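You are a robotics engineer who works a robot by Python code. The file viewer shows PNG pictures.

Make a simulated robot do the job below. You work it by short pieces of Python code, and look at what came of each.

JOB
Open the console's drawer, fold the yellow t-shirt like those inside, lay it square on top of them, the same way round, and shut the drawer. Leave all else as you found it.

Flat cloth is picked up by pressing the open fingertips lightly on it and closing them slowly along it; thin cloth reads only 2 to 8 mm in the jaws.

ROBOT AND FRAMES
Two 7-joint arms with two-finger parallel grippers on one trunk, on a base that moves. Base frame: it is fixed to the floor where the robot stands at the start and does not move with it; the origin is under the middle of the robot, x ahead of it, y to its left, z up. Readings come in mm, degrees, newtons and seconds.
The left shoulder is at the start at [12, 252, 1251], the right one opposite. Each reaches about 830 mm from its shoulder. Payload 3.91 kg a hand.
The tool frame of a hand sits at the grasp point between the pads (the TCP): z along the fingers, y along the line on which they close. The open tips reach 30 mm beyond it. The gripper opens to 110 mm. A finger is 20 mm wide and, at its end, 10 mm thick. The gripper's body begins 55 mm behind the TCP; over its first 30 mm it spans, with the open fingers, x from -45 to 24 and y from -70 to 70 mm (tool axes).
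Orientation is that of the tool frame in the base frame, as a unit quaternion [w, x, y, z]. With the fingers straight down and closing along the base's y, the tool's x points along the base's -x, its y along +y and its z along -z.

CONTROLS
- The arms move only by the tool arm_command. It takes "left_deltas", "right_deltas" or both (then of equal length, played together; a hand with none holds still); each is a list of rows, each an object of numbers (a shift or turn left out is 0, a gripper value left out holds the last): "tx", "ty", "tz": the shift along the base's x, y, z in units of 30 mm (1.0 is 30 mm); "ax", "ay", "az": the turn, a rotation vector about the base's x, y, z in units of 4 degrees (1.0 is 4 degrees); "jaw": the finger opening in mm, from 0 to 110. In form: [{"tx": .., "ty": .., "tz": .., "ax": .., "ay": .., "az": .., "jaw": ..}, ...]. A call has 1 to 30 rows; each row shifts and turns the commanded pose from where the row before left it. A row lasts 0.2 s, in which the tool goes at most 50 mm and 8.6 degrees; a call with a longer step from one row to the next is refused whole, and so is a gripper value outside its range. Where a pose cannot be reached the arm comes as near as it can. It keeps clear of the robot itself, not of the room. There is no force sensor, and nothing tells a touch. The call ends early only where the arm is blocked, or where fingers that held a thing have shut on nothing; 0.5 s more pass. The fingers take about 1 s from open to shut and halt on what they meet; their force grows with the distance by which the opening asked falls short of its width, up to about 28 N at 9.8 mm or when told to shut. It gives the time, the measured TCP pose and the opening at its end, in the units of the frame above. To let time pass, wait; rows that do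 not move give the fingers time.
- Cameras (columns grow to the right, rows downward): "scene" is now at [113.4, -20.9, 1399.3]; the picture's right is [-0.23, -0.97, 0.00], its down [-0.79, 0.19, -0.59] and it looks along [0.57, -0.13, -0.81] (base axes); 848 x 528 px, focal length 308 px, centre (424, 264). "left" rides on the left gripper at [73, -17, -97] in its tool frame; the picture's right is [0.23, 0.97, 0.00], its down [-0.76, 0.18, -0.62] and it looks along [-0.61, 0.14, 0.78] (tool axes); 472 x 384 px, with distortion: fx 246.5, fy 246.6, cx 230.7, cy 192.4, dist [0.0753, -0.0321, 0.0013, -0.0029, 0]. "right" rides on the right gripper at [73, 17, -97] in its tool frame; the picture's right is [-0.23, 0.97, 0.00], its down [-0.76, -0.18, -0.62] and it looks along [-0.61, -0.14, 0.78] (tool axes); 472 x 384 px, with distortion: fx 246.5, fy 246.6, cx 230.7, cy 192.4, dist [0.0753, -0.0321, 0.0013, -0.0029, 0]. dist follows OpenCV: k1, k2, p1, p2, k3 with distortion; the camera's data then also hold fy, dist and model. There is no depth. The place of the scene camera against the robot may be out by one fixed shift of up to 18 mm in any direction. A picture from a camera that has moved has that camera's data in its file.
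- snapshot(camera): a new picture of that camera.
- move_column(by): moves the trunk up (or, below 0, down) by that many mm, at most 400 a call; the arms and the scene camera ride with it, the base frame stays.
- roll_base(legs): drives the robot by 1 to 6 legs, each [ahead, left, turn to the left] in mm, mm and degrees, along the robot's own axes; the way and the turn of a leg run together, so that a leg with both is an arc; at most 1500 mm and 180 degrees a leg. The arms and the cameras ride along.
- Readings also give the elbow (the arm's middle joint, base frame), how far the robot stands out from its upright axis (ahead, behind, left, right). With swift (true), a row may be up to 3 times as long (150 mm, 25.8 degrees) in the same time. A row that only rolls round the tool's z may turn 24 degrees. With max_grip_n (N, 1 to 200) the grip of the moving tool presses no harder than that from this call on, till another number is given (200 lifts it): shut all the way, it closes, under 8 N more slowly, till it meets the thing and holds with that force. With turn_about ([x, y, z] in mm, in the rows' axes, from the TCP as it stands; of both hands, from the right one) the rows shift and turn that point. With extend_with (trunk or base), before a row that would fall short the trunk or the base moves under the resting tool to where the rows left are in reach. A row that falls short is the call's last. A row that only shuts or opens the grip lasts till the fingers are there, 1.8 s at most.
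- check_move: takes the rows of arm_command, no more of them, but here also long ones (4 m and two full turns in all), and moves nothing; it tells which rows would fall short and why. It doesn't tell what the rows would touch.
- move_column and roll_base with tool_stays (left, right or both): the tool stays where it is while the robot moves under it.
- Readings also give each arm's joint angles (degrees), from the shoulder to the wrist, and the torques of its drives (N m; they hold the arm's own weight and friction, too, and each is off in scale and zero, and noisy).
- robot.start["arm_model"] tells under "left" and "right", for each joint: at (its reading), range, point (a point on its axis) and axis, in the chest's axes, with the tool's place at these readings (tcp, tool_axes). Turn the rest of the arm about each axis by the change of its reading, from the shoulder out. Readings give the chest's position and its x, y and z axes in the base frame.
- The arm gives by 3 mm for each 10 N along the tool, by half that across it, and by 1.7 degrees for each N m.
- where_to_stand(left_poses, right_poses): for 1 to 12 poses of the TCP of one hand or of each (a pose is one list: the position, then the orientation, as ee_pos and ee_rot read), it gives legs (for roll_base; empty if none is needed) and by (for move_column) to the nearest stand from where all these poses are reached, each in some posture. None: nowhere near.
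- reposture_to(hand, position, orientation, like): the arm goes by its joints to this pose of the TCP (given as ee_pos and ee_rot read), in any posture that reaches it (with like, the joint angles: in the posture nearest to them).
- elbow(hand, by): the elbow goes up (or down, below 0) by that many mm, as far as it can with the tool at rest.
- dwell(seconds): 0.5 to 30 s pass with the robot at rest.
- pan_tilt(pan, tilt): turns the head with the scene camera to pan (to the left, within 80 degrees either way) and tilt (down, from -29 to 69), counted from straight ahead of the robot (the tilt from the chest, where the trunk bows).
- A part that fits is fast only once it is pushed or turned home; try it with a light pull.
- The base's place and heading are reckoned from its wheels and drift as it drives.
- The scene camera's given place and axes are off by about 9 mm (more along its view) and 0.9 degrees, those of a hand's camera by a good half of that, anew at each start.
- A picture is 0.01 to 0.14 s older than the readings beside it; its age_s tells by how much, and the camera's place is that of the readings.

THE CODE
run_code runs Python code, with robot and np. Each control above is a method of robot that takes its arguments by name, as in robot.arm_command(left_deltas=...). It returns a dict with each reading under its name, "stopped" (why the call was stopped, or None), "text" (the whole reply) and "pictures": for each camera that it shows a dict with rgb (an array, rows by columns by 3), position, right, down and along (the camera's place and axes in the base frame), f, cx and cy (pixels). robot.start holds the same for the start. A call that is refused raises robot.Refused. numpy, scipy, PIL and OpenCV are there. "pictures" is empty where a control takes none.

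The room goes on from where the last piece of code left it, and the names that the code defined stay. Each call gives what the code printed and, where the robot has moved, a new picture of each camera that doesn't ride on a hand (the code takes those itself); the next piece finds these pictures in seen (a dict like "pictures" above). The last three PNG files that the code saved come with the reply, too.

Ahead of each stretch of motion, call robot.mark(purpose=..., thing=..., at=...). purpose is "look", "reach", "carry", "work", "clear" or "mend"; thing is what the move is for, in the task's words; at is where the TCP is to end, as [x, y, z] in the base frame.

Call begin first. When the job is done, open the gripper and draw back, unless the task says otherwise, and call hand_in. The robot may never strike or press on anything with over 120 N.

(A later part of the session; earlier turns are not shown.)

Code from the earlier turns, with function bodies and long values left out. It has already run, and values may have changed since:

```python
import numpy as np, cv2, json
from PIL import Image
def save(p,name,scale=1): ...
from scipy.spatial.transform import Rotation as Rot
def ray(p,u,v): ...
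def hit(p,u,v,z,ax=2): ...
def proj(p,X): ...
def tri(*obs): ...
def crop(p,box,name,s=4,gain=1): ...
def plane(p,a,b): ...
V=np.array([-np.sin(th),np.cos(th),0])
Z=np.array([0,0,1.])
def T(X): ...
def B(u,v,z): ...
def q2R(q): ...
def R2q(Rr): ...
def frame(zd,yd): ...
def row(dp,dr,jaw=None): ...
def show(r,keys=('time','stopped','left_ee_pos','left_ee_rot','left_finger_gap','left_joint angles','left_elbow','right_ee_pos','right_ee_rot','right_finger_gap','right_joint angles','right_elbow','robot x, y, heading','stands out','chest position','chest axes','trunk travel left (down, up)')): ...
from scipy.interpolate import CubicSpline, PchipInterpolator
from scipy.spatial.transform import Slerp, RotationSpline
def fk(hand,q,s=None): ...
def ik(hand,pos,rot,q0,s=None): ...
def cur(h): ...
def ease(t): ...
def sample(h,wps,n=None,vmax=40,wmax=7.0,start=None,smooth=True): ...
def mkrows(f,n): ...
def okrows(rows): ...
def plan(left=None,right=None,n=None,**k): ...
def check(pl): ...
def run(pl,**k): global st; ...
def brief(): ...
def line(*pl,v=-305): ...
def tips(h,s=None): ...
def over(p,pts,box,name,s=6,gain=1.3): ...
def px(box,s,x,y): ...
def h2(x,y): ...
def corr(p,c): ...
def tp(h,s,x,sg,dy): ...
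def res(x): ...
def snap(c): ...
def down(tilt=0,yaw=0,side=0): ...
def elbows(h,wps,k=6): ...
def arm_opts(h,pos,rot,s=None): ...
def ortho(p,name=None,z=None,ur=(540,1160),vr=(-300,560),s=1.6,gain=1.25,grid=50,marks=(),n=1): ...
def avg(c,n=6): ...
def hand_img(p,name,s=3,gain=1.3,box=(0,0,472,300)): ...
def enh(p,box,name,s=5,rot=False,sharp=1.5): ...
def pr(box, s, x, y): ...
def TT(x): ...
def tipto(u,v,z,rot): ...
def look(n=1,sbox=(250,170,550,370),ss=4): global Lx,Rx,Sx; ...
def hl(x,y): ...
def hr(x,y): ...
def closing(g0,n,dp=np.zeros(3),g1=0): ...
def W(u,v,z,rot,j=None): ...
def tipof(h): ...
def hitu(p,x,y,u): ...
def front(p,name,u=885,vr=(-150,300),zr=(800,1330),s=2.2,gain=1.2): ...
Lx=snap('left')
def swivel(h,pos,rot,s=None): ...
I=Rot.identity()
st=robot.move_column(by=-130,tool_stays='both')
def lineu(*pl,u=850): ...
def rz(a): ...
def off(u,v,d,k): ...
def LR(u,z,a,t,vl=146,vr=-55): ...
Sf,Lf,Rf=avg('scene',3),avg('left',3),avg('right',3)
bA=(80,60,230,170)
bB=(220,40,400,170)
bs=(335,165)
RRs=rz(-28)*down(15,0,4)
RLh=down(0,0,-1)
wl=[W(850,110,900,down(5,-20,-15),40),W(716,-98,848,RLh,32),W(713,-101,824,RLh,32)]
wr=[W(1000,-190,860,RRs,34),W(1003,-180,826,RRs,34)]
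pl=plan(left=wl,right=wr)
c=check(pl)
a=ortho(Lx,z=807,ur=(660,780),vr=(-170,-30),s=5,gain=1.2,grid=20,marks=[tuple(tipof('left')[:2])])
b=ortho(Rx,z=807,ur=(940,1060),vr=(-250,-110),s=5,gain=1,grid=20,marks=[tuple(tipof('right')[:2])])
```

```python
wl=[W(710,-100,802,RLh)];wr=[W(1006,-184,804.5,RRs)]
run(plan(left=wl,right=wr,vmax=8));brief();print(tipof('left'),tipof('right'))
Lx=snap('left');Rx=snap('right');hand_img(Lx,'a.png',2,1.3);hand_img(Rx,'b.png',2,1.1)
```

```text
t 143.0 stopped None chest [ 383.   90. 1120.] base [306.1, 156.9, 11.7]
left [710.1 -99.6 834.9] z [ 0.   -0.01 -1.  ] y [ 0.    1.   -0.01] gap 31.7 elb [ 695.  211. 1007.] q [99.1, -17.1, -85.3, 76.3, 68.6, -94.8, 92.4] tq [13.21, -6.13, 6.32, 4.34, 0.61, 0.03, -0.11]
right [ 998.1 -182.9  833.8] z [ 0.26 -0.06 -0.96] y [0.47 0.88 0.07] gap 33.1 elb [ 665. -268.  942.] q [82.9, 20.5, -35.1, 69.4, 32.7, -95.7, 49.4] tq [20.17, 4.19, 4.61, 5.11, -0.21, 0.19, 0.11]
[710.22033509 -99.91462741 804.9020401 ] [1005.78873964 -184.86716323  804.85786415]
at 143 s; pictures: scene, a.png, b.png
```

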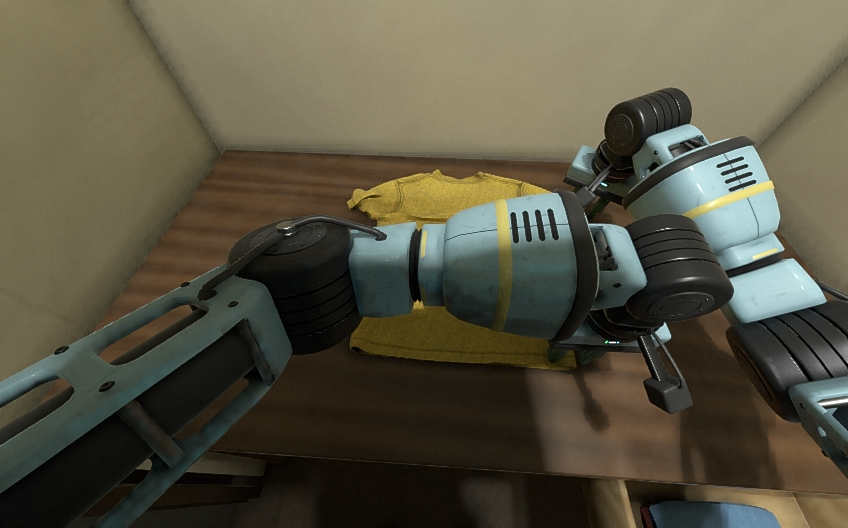

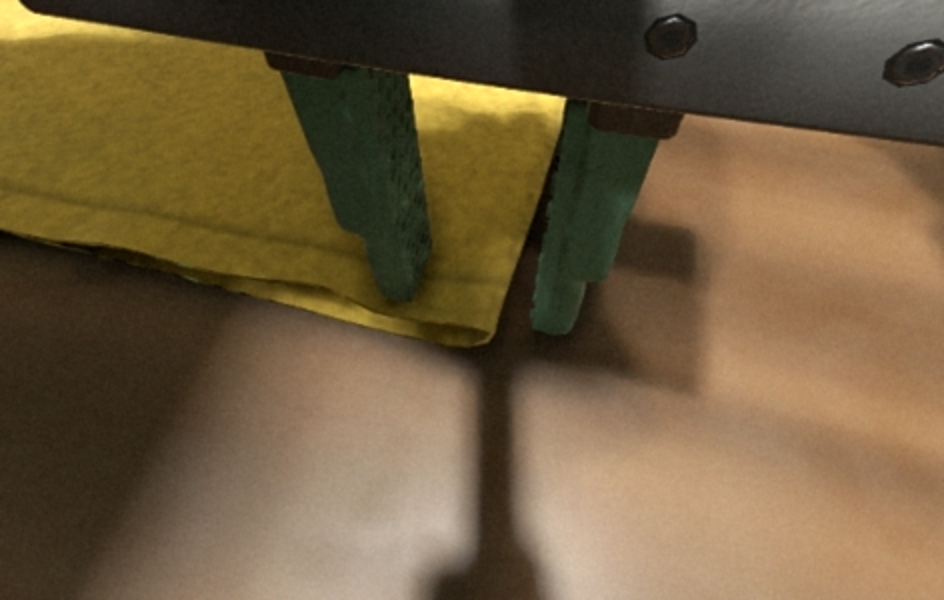

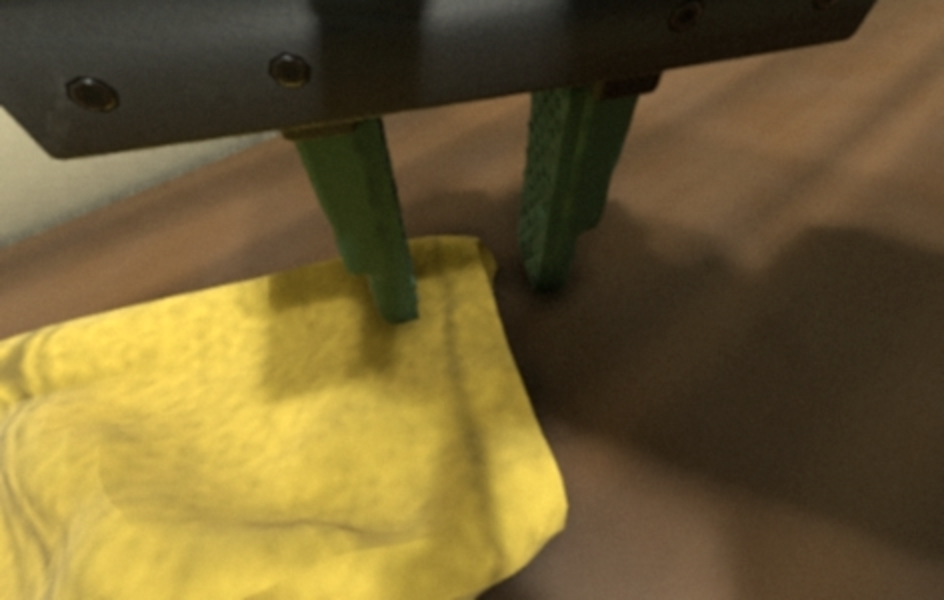

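```python
yr=RRs.apply([0,1,0]);yr[2]=0
robot.mark(purpose='work',thing="yellow t-shirt (fold the right side in)",at=list(B(1005,75,845)))
t0=st['time']
run({'left_deltas':[row(0.5*Z,I)]+closing(32,5,7*V+0.5*Z)+[dict(jaw=0)],'right_deltas':[row(-3.5*Z,I)]+closing(33,5,6*yr-0.5*Z)+[dict(jaw=0)]});brief();print(tipof('left'),tipof('right'),st['time']-t0)
look(sbox=(300,130,720,410),ss=3)
```

```text
t 144.7 stopped None chest [ 383.   90. 1120.] base [306.1, 156.9, 11.7]
left [709.3 -92.7 834.9] z [ 0.   -0.01 -1.  ] y [-0.    1.   -0.01] gap 2.6 elb [ 697.  217. 1004.] q [98.8, -15.7, -85.2, 78.3, 68.5, -95.0, 93.1] tq [13.55, -4.62, 6.88, 4.88, 0.37, -0.25, -0.04]
right [1000.8 -178.   832.7] z [ 0.26 -0.06 -0.96] y [0.47 0.88 0.07] gap 3.4 elb [ 668. -264.  942.] q [83.0, 19.9, -35.2, 68.8, 32.2, -94.9, 49.6] tq [16.0, 2.83, 2.75, 3.65, 0.01, 0.11, 0.19]
[709.40263302 -93.09092356 804.90347933] [1008.70810755 -179.85725662  803.82831878] 1.6999999999999886
at 145 s; pictures: scene, hands.png, scene.png
```

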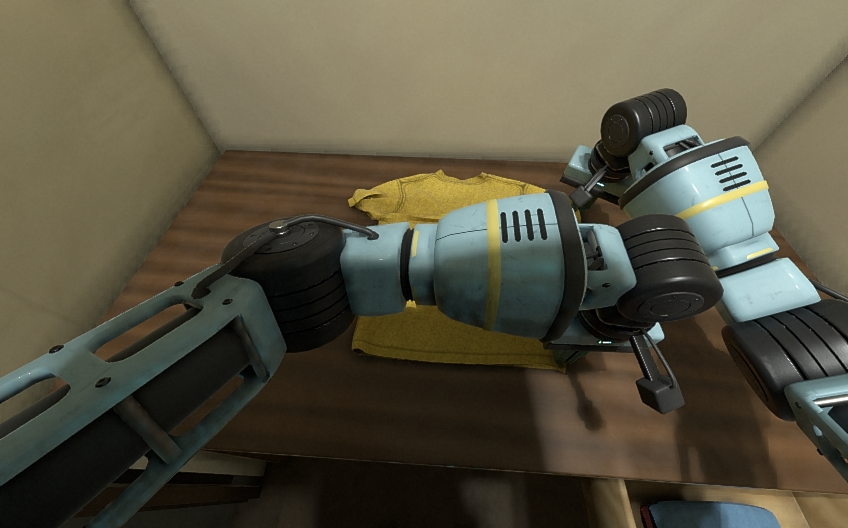

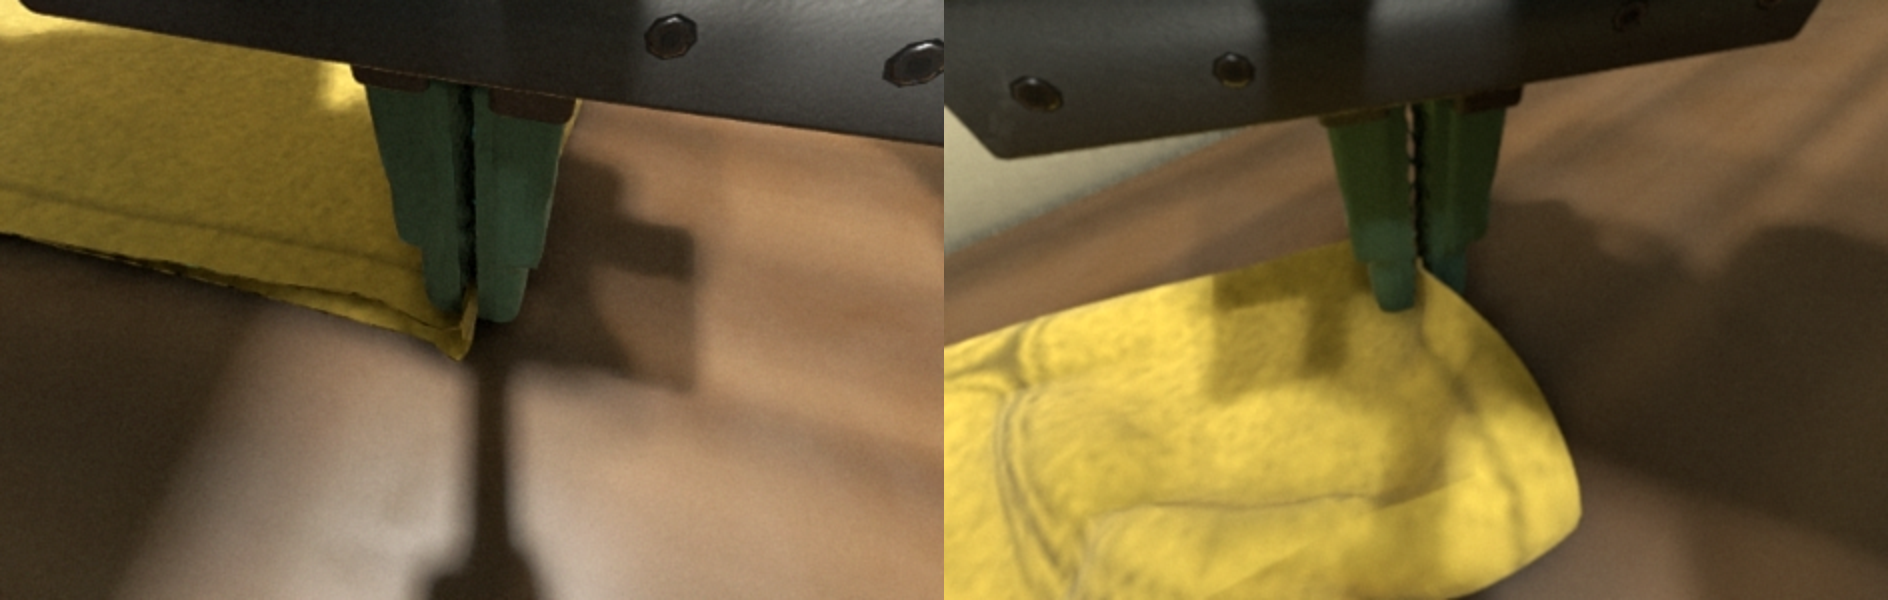

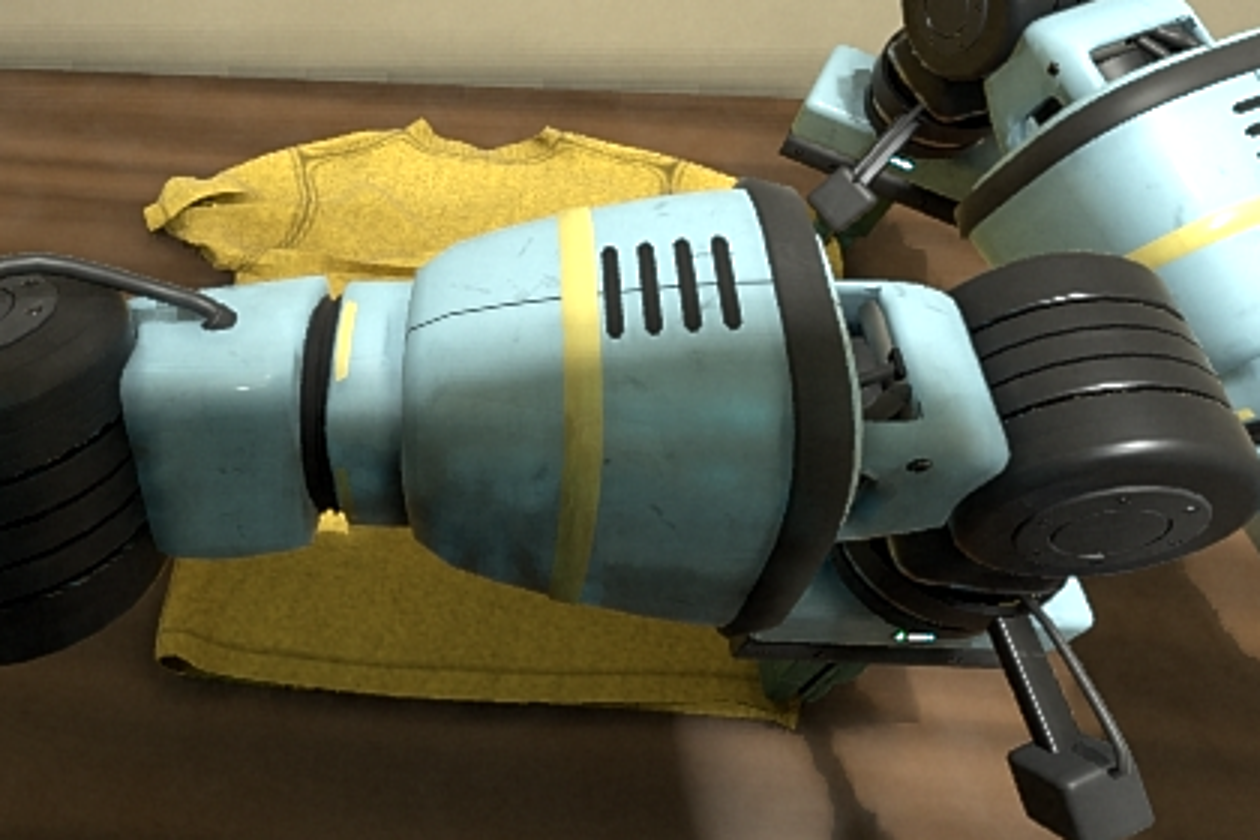

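```python
def arc(u0,v0,u1,v1,z0,z1,k,rots,n=6):
    sl=Slerp([0,1],Rot.concatenate(rots));out=[];R_=np.hypot(u1-u0,v1-v0)/2
    for i in range(1,n+1):
        t=i/n;f=(1-np.cos(np.pi*t))/2
        out.append(W(u0+(u1-u0)*f,v0+(v1-v0)*f,z0+(z1-z0)*t+k*R_*np.sin(np.pi*t),sl(t)))
    return out
def plan2(left,right,n):
    """both hands pass their k-th waypoints together"""
    out={}
    for h,w in(('left',left),('right',right)):
        if not w: continue
        p0,r0=cur(h);s=np.linspace(0,1,len(w)+1)
        fp=CubicSpline(s,np.array([p0]+[x[0] for x in w]),bc_type='natural');fr=Slerp(s,Rot.concatenate([r0]+[x[1] for x in w]))
        out[h+'_deltas']=mkrows(lambda t:(fp(t),fr(min(max(t,0),1)),None),n)
    assert all(okrows(x) for x in out.values())
    return out
wl=arc(709,-93,709,0,807,822,.8,[RLh,down(0,0,-30)])
wr=arc(1008,-180,1006,78,807,829,.8,[RRs,rz(18)*down(26,0,-12)])
pl=plan2(wl,wr,18);c=check(pl);print(c)
if c[1].startswith('every'): run(pl);brief();print(tipof('left'),tipof('right'))
look(sbox=(300,130,720,410),ss=3)
```

```text
(18, 'every row is in reach')
t 148.7 stopped None chest [ 384.   90. 1119.] base [306.1, 156.9, 11.7]
left [709.8  15.4 846.7] z [-0.   -0.5  -0.87] y [-0.    0.87 -0.5 ] gap 2.6 elb [688. 411. 946.] q [87.6, 17.9, -76.0, 115.0, 63.4, -74.9, 90.9] tq [14.13, -3.37, 8.23, 5.31, 0.24, 0.6, -0.19]
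right [991.8  80.  852.1] z [ 0.47 -0.04 -0.88] y [-0.3   0.93 -0.2 ] gap 3.1 elb [ 698. -138.  967.] q [91.0, -0.8, -58.1, 65.3, 26.7, -87.5, 29.0] tq [19.88, -1.68, 4.82, 4.61, -0.47, 0.12, 0.17]
[7.09704766e+02 5.12788094e-01 8.20678629e+02] [1005.92436249   78.7471557   825.64487682]
at 150 s; pictures: scene, hands.png, scene.png
```

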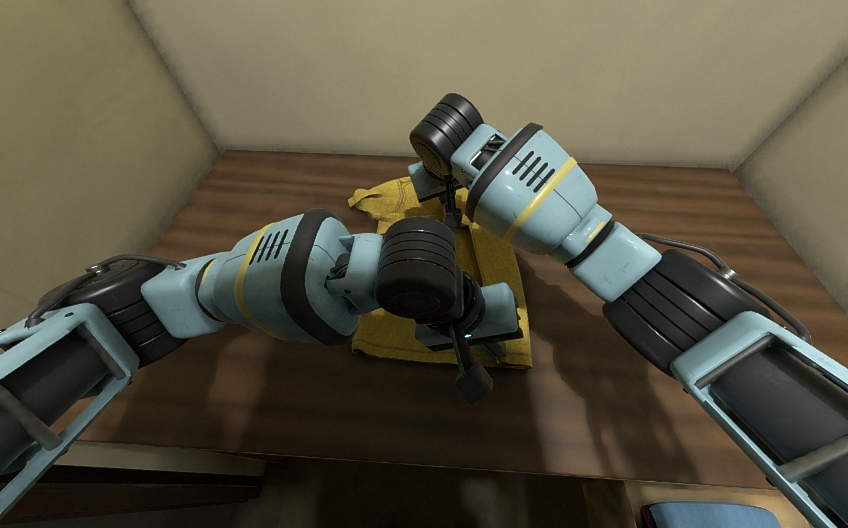

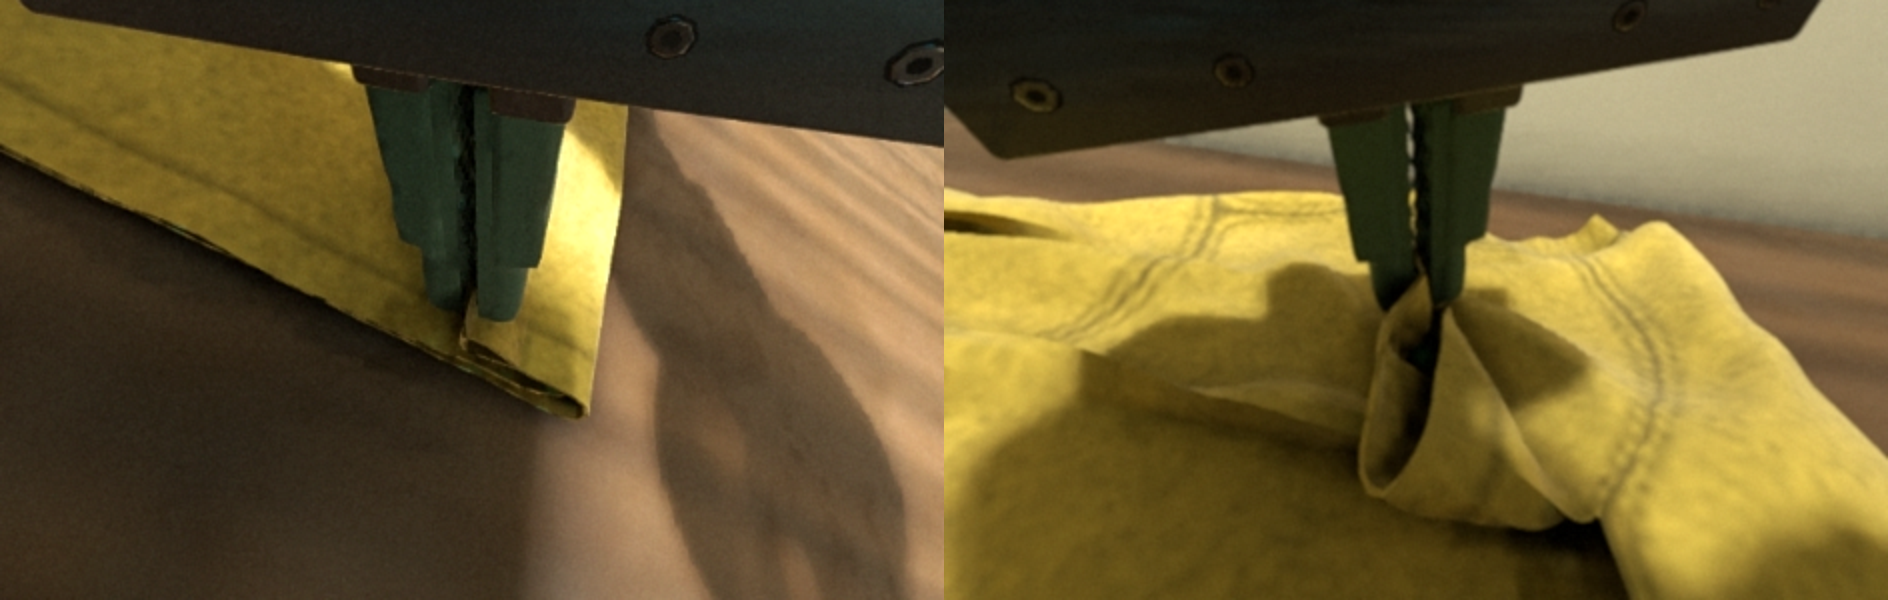

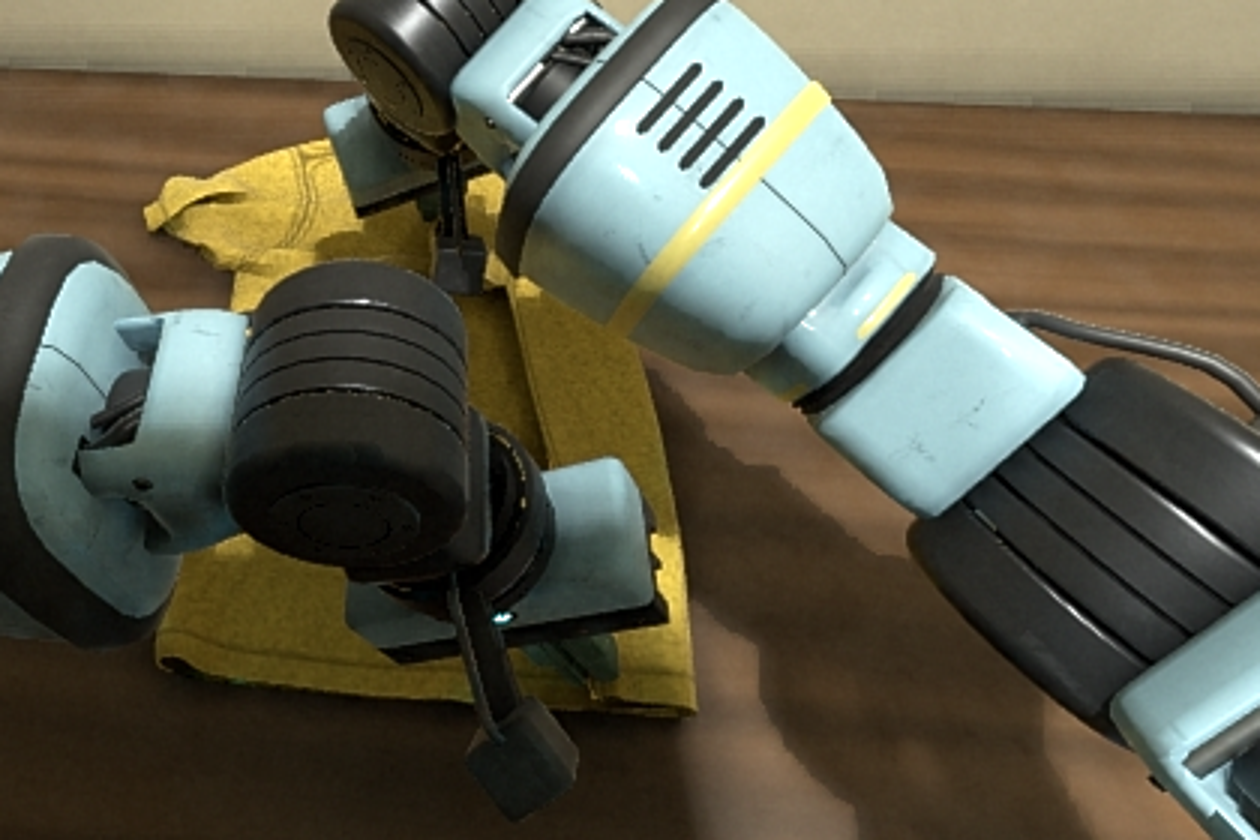

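```python
bs=(300,130)
print([T(hit(Sx,*px(bs,3,*a),810)) for a in((697,712),(685,550),(662,430),(640,345))],'left hem',T(hit(Sx,*px(bs,3,157,660),808)),'Lcuff',T(hit(Sx,*px(bs,3,150,232),813)))
print('Rcam fold',[T(hit(Rx,*hr(*a),815)) for a in((1665,224),(1740,310),(1885,458))],'neck tip',T(hit(Rx,*hr(1596,214),812)))
print('Lcam fold',[T(hit(Lx,*hl(*a),810)) for a in((589,412),(610,250),(627,110))])
```

```text
[array([691., -48., 810.]), array([774., -55., 810.]), array([847., -53., 810.]), array([907., -47., 810.])] left hem [705. 205. 808.] Lcuff [987. 261. 813.]
Rcam fold [array([1107.,  -31.,  815.]), array([1035.,  -32.,  815.]), array([977., -37., 815.])] neck tip [ 1.116e+03 -1.000e+00  8.120e+02]
Lcam fold [array([694., -49., 810.]), array([755., -52., 810.]), array([840., -53., 810.])]
at 150 s; pictures: none, as the robot has not moved
```

```python
yl=cur('left')[1].apply([0,1,0]);yr=cur('right')[1].apply([0,1,0])
run({'left_deltas':[row(5*V,I),row(5*V-1*Z,I),row(3*V+2*Z,I,12),row(4*V+4*Z,I,24),row(4*V+10*Z,I,30),row(4*V+16*Z,I,32)],
     'right_deltas':[row(-5*V,I),row(-5*V-2*Z,I),row(2*V+2*Z,I,12),row(3*V+4*Z,I,24),row(3*V+10*Z,I,30),row(3*V+16*Z,I,32)]})
brief()
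RLs=rz(20)*down(15,0,-4);RRh=down(0,0,0)
wl=[W(760,130,900,down(10,0,-20),36),W(960,270,900,rz(10)*down(20,0,-8),40)]
wr=[W(950,50,895,down(22,10,5),32),W(790,0,900,down(10,0,18),32)]
pl=plan(left=wl,right=wr);c=check(pl);print(c);elbows('left',wl,3);elbows('right',wr,3)
```

```text
t 152.5 stopped None chest [ 384.   90. 1119.] base [306.1, 156.9, 11.7]
left [709.5  40.6 877.8] z [-0.   -0.5  -0.87] y [ 0.    0.87 -0.5 ] gap 32.9 elb [690. 432. 960.] q [89.6, 21.5, -72.6, 119.8, 67.5, -77.8, 91.6] tq [15.4, -2.99, 8.43, 4.74, 0.27, 0.5, -0.15]
right [991.7  81.  882.1] z [ 0.47 -0.05 -0.88] y [-0.3   0.93 -0.21] gap 33.1 elb [ 703. -136.  979.] q [93.2, -1.2, -56.8, 66.6, 27.4, -91.0, 28.4] tq [20.75, -1.44, 4.55, 4.42, -0.62, 0.08, 0.12]
(10, 'every row is in reach')
   left [710.  41. 878.] [ 90.  21. -73. 120.  68. -78.  91.] 0.0 elb [690. 432. 960.]
   left [754. 139. 928.] [ 98.  33. -69. 126.  72. -87.  89.] 0.0 elb [ 686.  497. 1015.]
   left [831. 216. 928.] [100.  41. -68. 118.  70. -88.  79.] 0.0 elb [ 668.  534. 1034.]
   left [949. 272. 928.] [105.  37. -70.  95.  64. -86.  66.] 0.0 elb [ 684.  516. 1049.]
   right [992.  81. 882.] [ 93.  -1. -57.  67.  27. -91.  28.] 0.0 elb [ 703. -136.  980.]
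   right [944.  51. 922.] [  89.    5.  -47.   84.   34. -103.   39.] 0.0 elb [ 695. -175.  960.]
   right [876.  20. 927.] [  80.   10.  -39.  102.   41. -112.   48.] 0.0 elb [ 669. -208.  921.]
   right [785.  -9. 928.] [  73.   20.  -36.  121.   57. -115.   66.] 0.0 elb [ 635. -263.  898.]
at 153 s; pictures: scene
```

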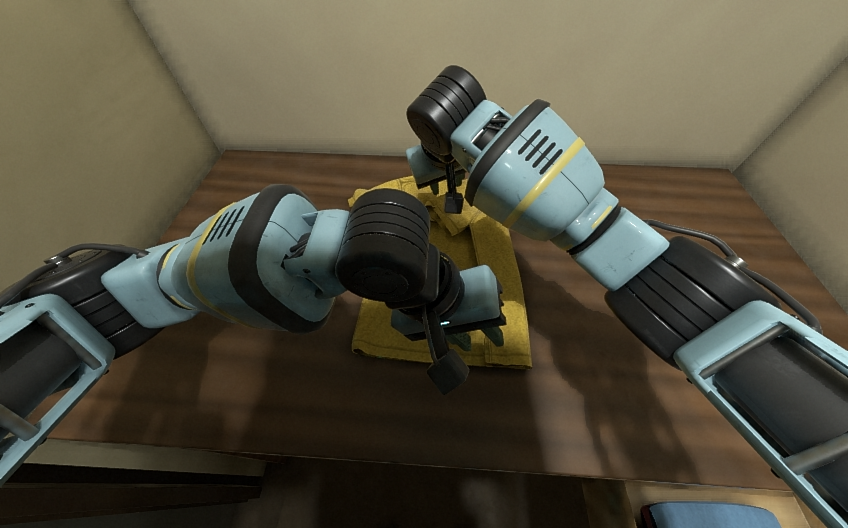

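```python
robot.mark(purpose='reach',thing="yellow t-shirt's left cuff and hem corner",at=list(wl[-1][0]))
run(pl);brief()
look(2,sbox=(300,130,720,410),ss=3)
ortho(Sx,'a.png',z=812,ur=(640,1160),vr=(-150,320),s=2.2)
```

```text
t 155.3 stopped None chest [ 384.   90. 1120.] base [306.1, 156.9, 11.7]
left [949.2 272.1 927.8] z [ 0.36 -0.07 -0.93] y [-0.17  0.97 -0.14] gap 38.9 elb [ 683.  517. 1050.] q [104.7, 37.5, -70.6, 94.6, 64.6, -85.4, 65.6] tq [18.88, 0.22, 9.18, 3.65, -0.12, 0.28, -0.08]
right [784.9  -9.5 928.2] z [ 0.18  0.3  -0.94] y [0.   0.95 0.31] gap 33.1 elb [ 650. -322.  963.] q [85.6, 31.7, -51.7, 121.4, 67.9, -99.4, 74.5] tq [14.71, 2.64, 6.53, 1.41, -0.13, 0.27, 0.13]
at 155 s; pictures: scene, hands.png, scene.png, a.png
```

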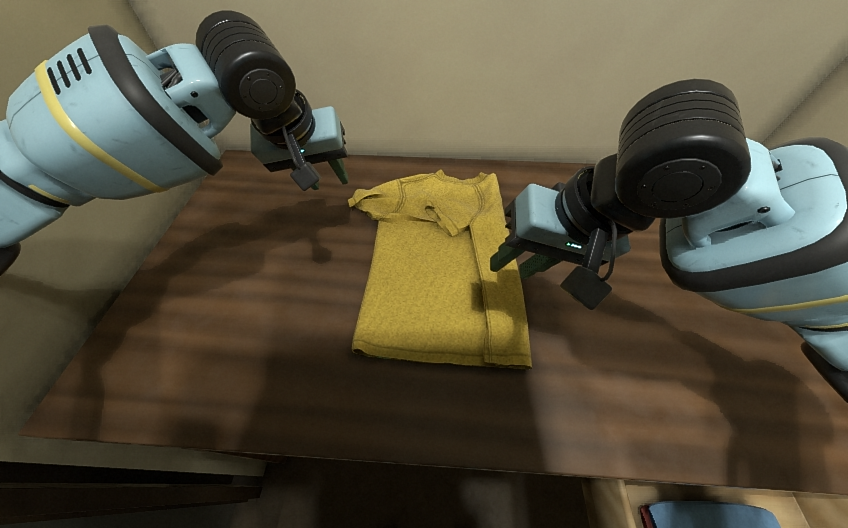

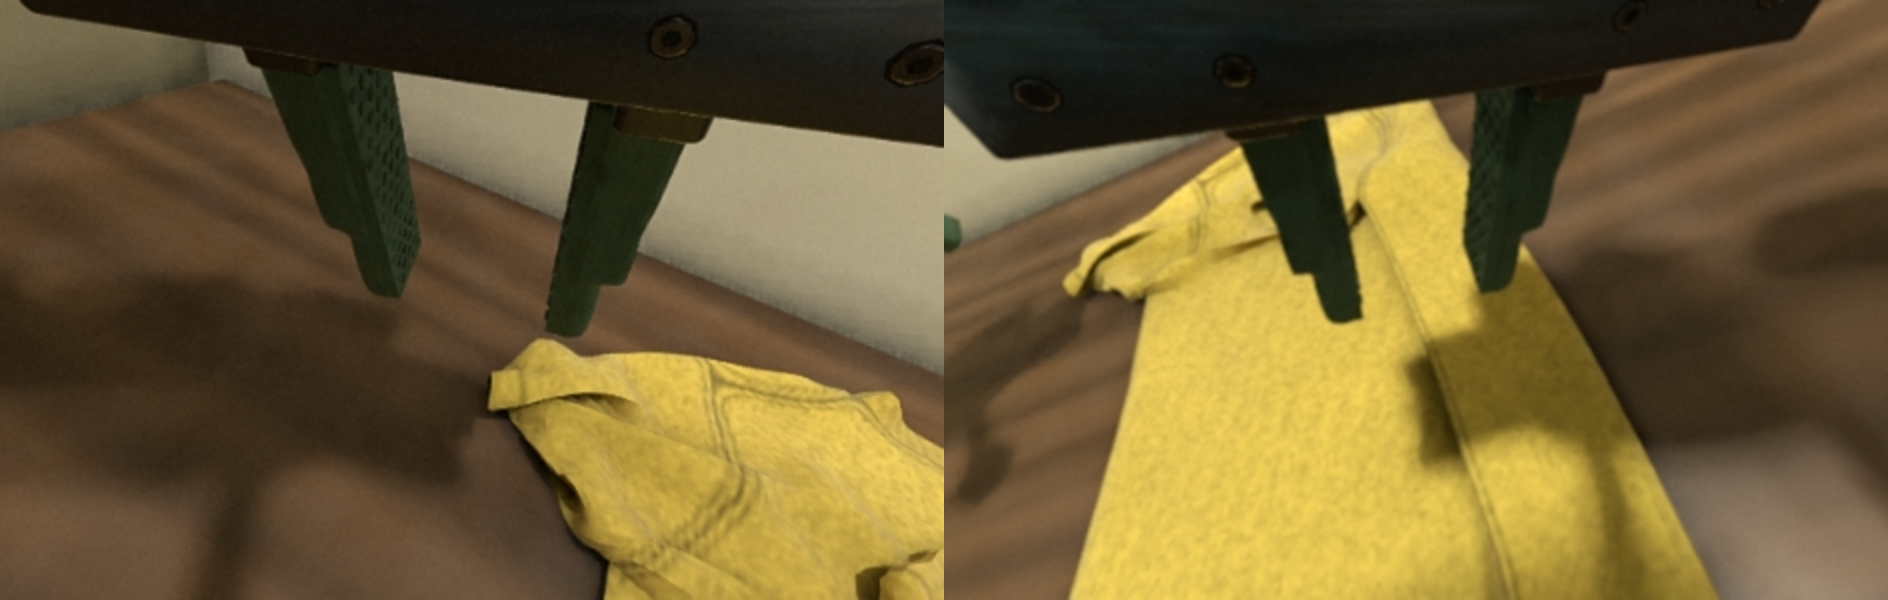

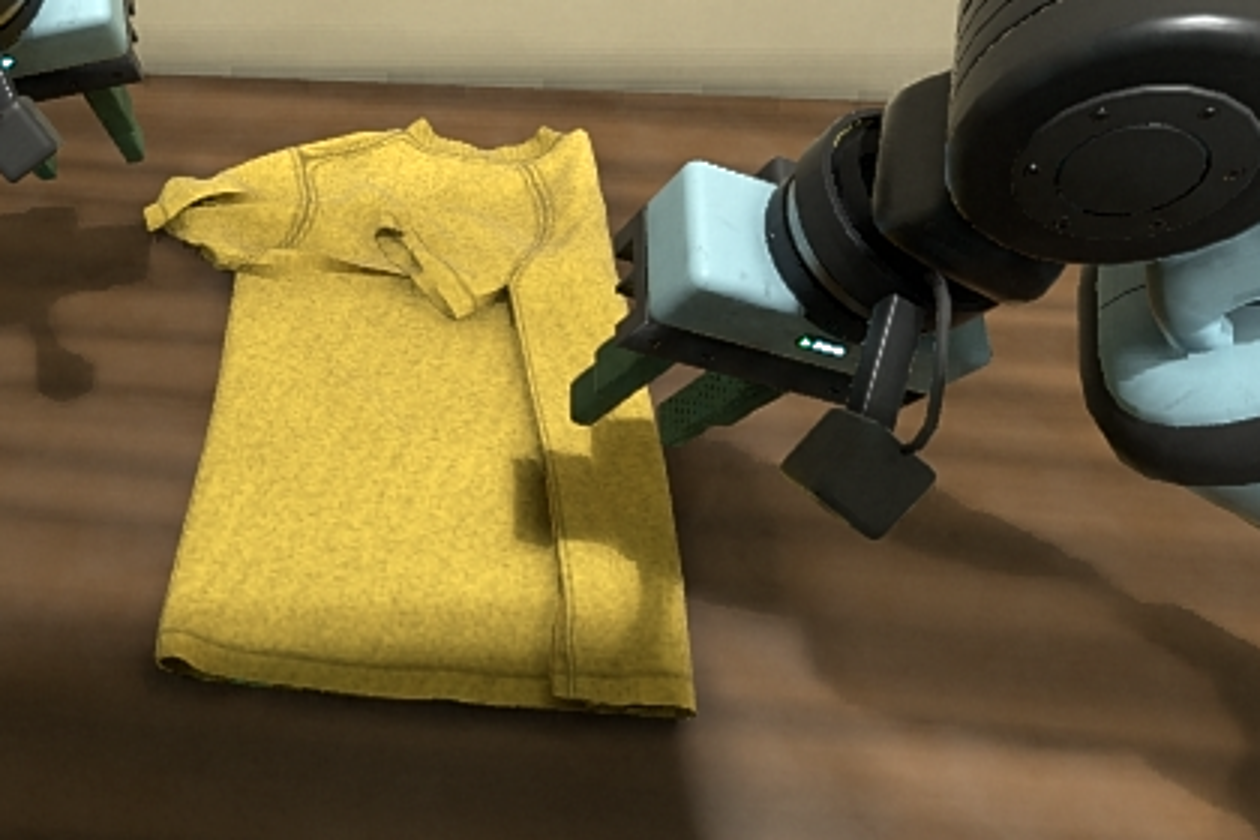

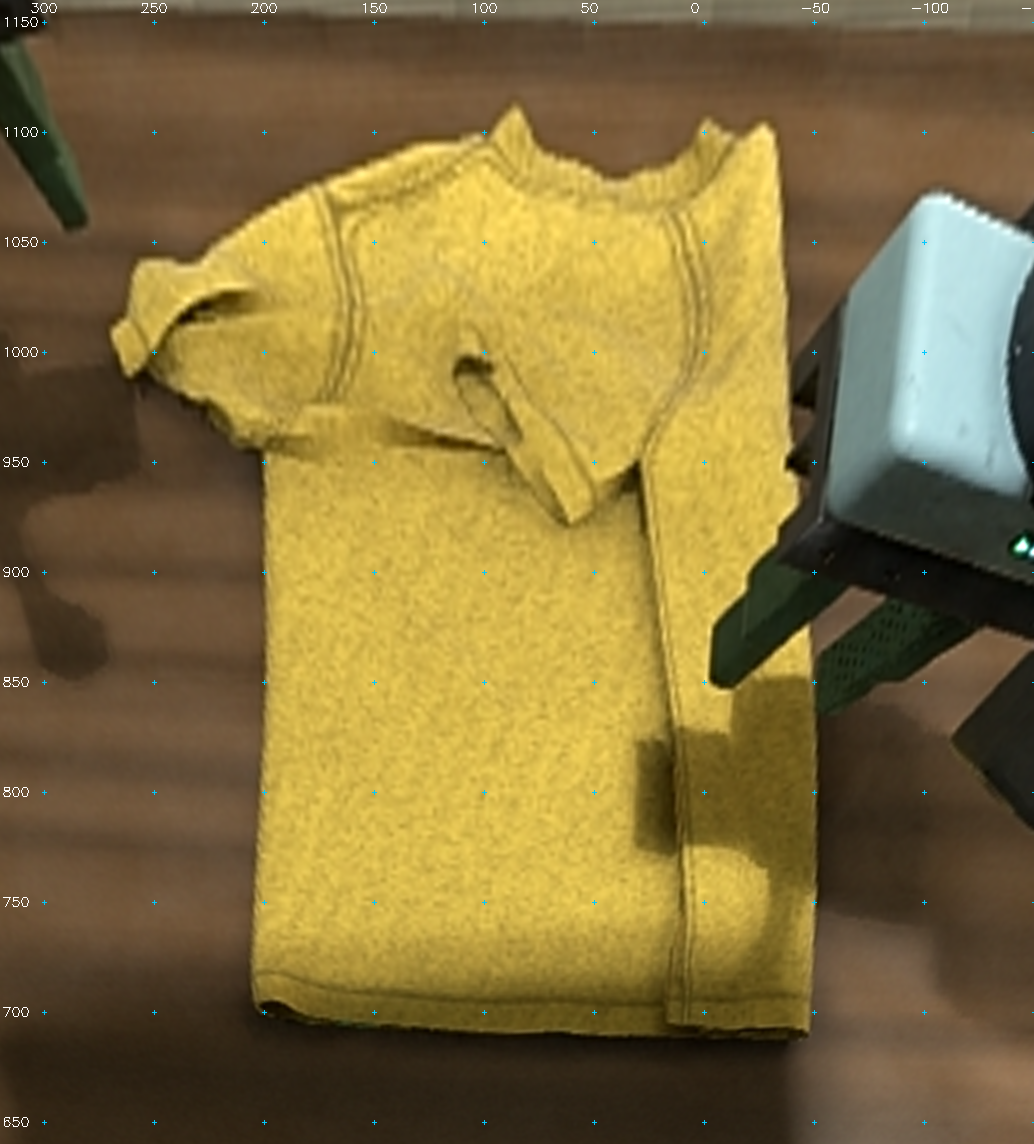

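```python
S_r=Sx;L_r=Lx
RLs=rz(10)*down(15,0,-4);RRh=down(0,0,0)
wl=[W(994,259,845,RLs,32)]
wr=[W(735,140,880,down(3,0,8),32),W(718,192,846,RRh,32),W(718,194,826,RRh,32)]
pl=plan(left=wl,right=wr);c=check(pl);print(c)
if c[1].startswith('every'): run(pl);brief()
print(tipof('left'),tipof('right'))
look(sbox=(200,130,620,410),ss=3)
a=ortho(Lx,z=820,ur=(940,1060),vr=(190,330),s=5,gain=1.0,grid=20,marks=[tuple(tipof('left')[:2])]);b=ortho(Rx,z=807,ur=(660,780),vr=(120,260),s=5,gain=1.2,grid=20,marks=[tuple(tipof('right')[:2])])
Image.fromarray(np.hstack([a,b])).save('a.png')
```

```text
(7, 'every row is in reach')
t 157.2 stopped None chest [ 384.   90. 1120.] base [306.1, 156.9, 11.7]
left [985.4 259.1 874.5] z [ 0.27 -0.02 -0.96] y [-0.17  0.98 -0.07] gap 32.9 elb [ 705.  468. 1037.] q [103.6, 28.3, -73.8, 77.1, 64.5, -84.0, 57.9] tq [20.09, -0.37, 8.6, 4.41, -0.03, 0.24, -0.1]
right [717.9 194.4 855.7] z [ 0.  0. -1.] y [0.01 1.   0.  ] gap 33.1 elb [ 711. -112. 1007.] q [100.2, -4.5, -83.1, 93.0, 71.5, -99.0, 94.3] tq [15.14, -1.07, 7.57, 2.52, -0.24, 0.06, 0.24]
[993.40178828 258.39418766 845.58170186] [717.8914172  194.37809317 825.7       ]
at 157 s; pictures: scene, hands.png, scene.png, a.png
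```

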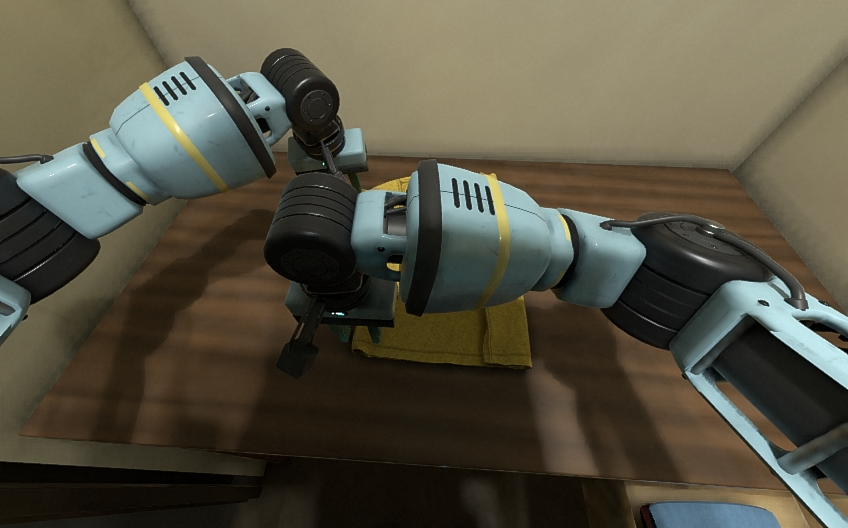

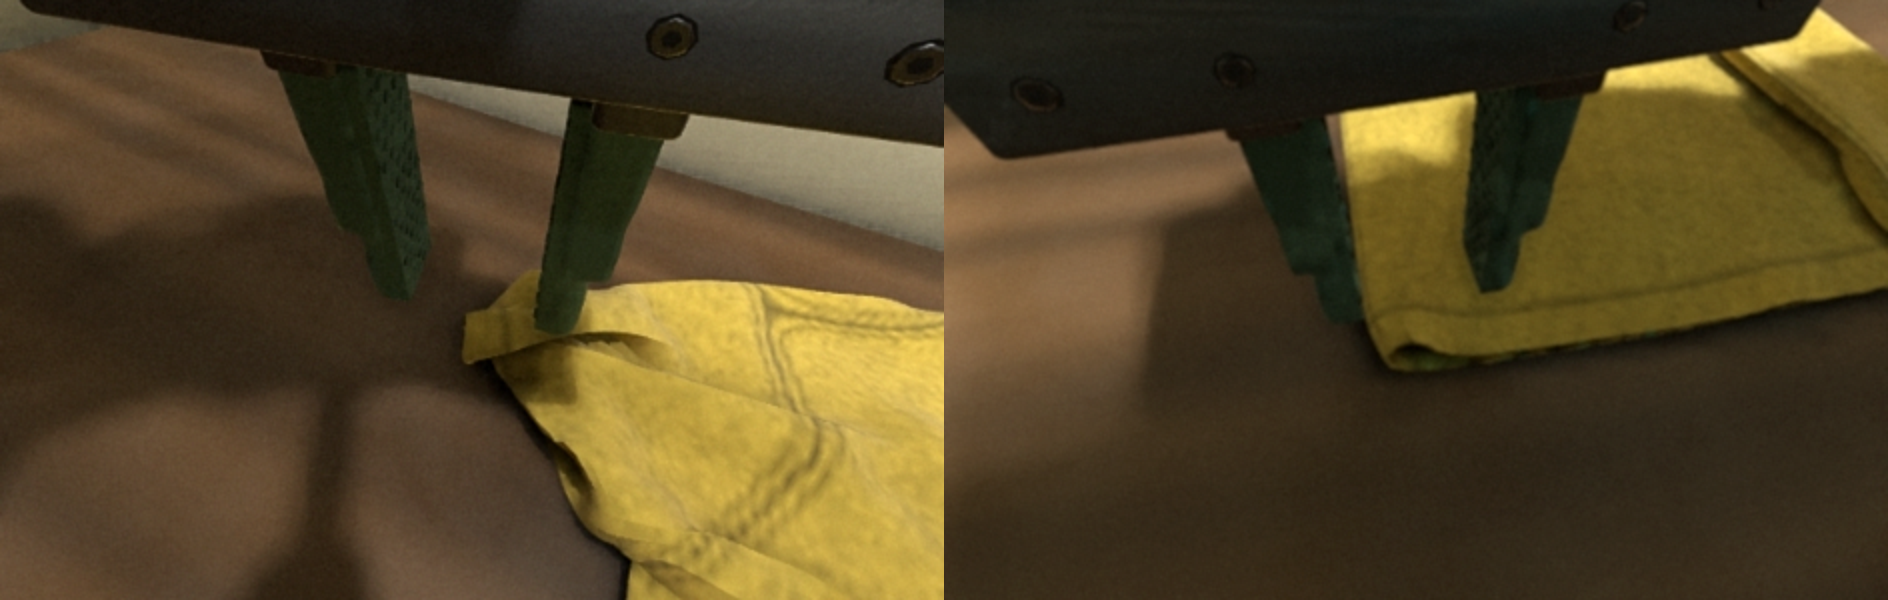

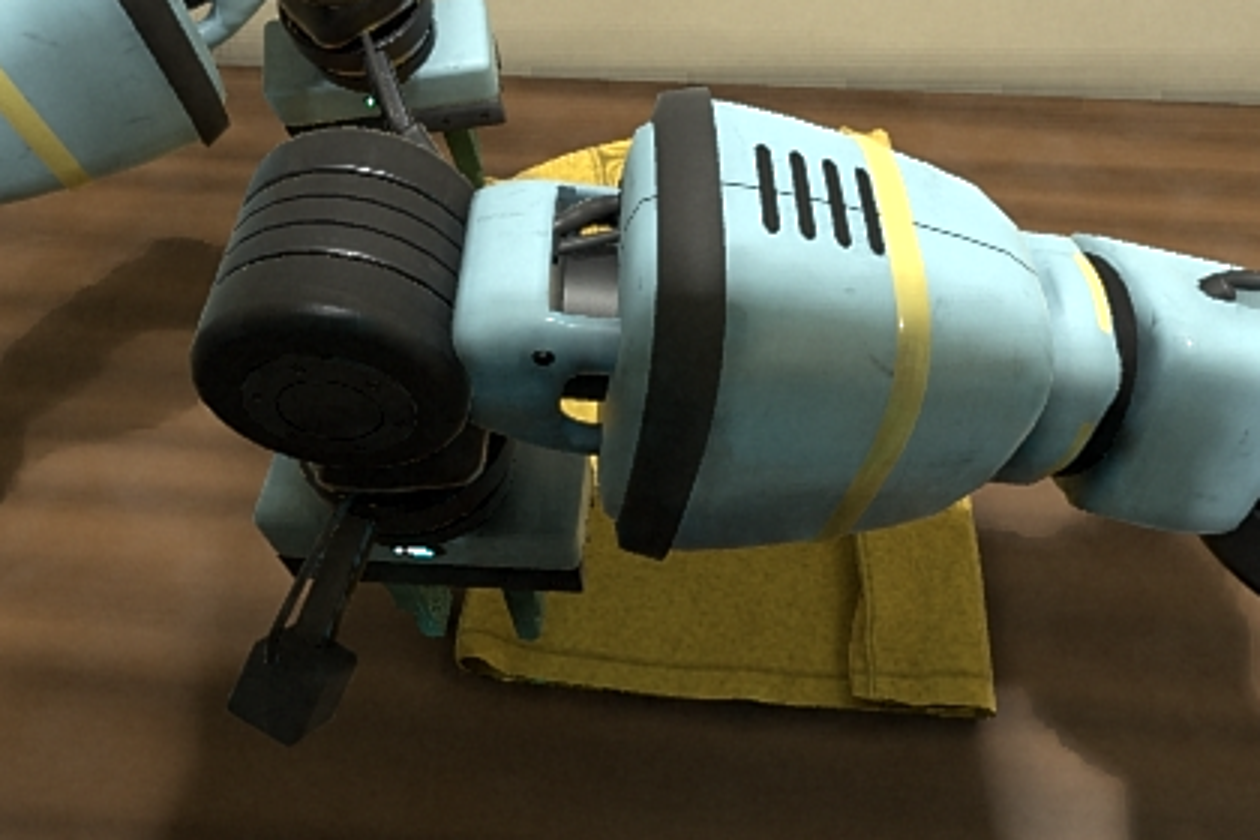

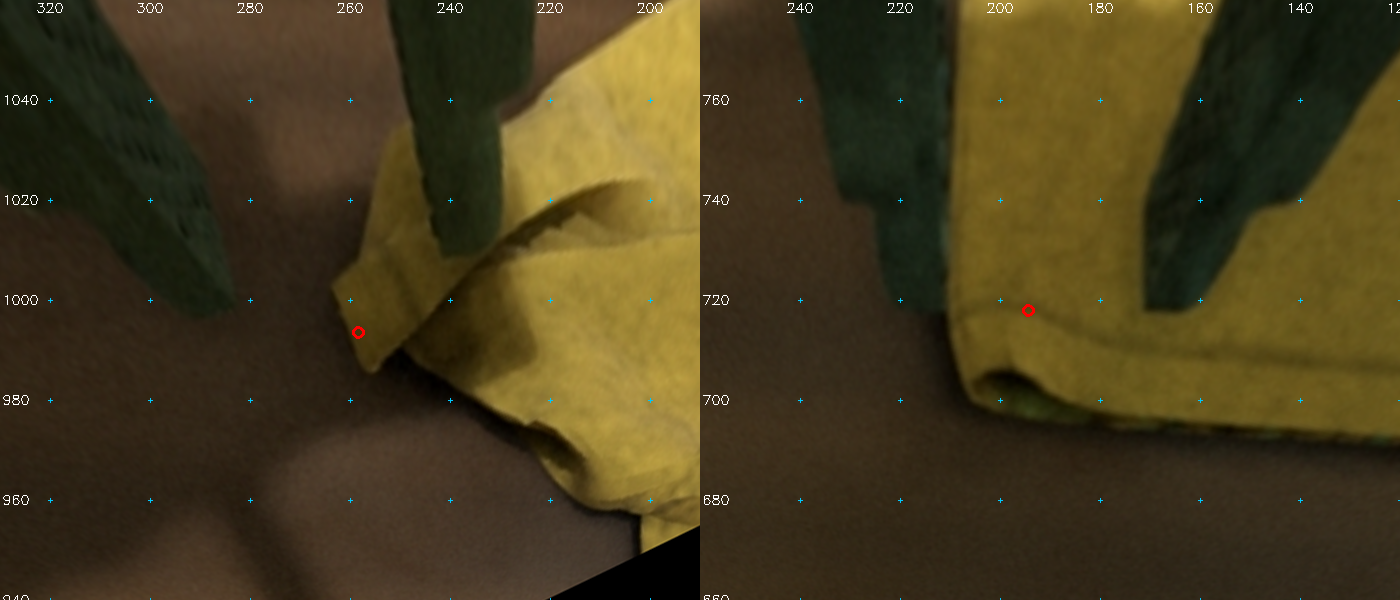

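```python
wl=[W(1000,254,811,RLs)];wr=[W(714,200,802,RRh)]
run(plan(left=wl,right=wr,vmax=9));print(tipof('left'),tipof('right'))
robot.mark(purpose='work',thing="yellow t-shirt (fold the left side in)",at=list(B(1005,25,850)))
zr=tipof('right')[2]
ex=-2.5 if zr<803 else 0.3
run({'left_deltas':[row(-0.5*Z,I)]+closing(32,5,-2*V)+[dict(jaw=0)],'right_deltas':[row(ex*Z,I)]+closing(33,5,-8*V+0.5*Z)+[dict(jaw=0)]});brief();print(tipof('left'),tipof('right'))
look(sbox=(200,130,620,410),ss=3)
```

```text
[999.69508228 254.72897859 810.66554895] [713.64176811 199.69273791 802.80005998]
t 159.9 stopped None chest [ 383.   90. 1120.] base [306.1, 156.9, 11.7]
left [991.6 253.1 839.1] z [ 0.27 -0.02 -0.96] y [-0.17  0.98 -0.07] gap 3.4 elb [ 706.  456. 1021.] q [100.9, 26.0, -74.6, 73.2, 62.0, -80.6, 56.9] tq [20.75, -1.06, 8.07, 4.37, -0.01, 0.08, -0.07]
right [713.8 192.9 831.9] z [ 0. -0. -1.] y [-0.  1. -0.] gap 2.9 elb [ 706. -115.  994.] q [98.0, -4.0, -85.1, 93.2, 69.0, -97.2, 93.7] tq [13.4, 0.2, 5.93, 2.55, -0.16, -0.24, 0.2]
[999.60620624 252.57944938 810.19532483] [713.89806527 192.92771834 801.90023986]
at 160 s; pictures: scene, hands.png, scene.png
```

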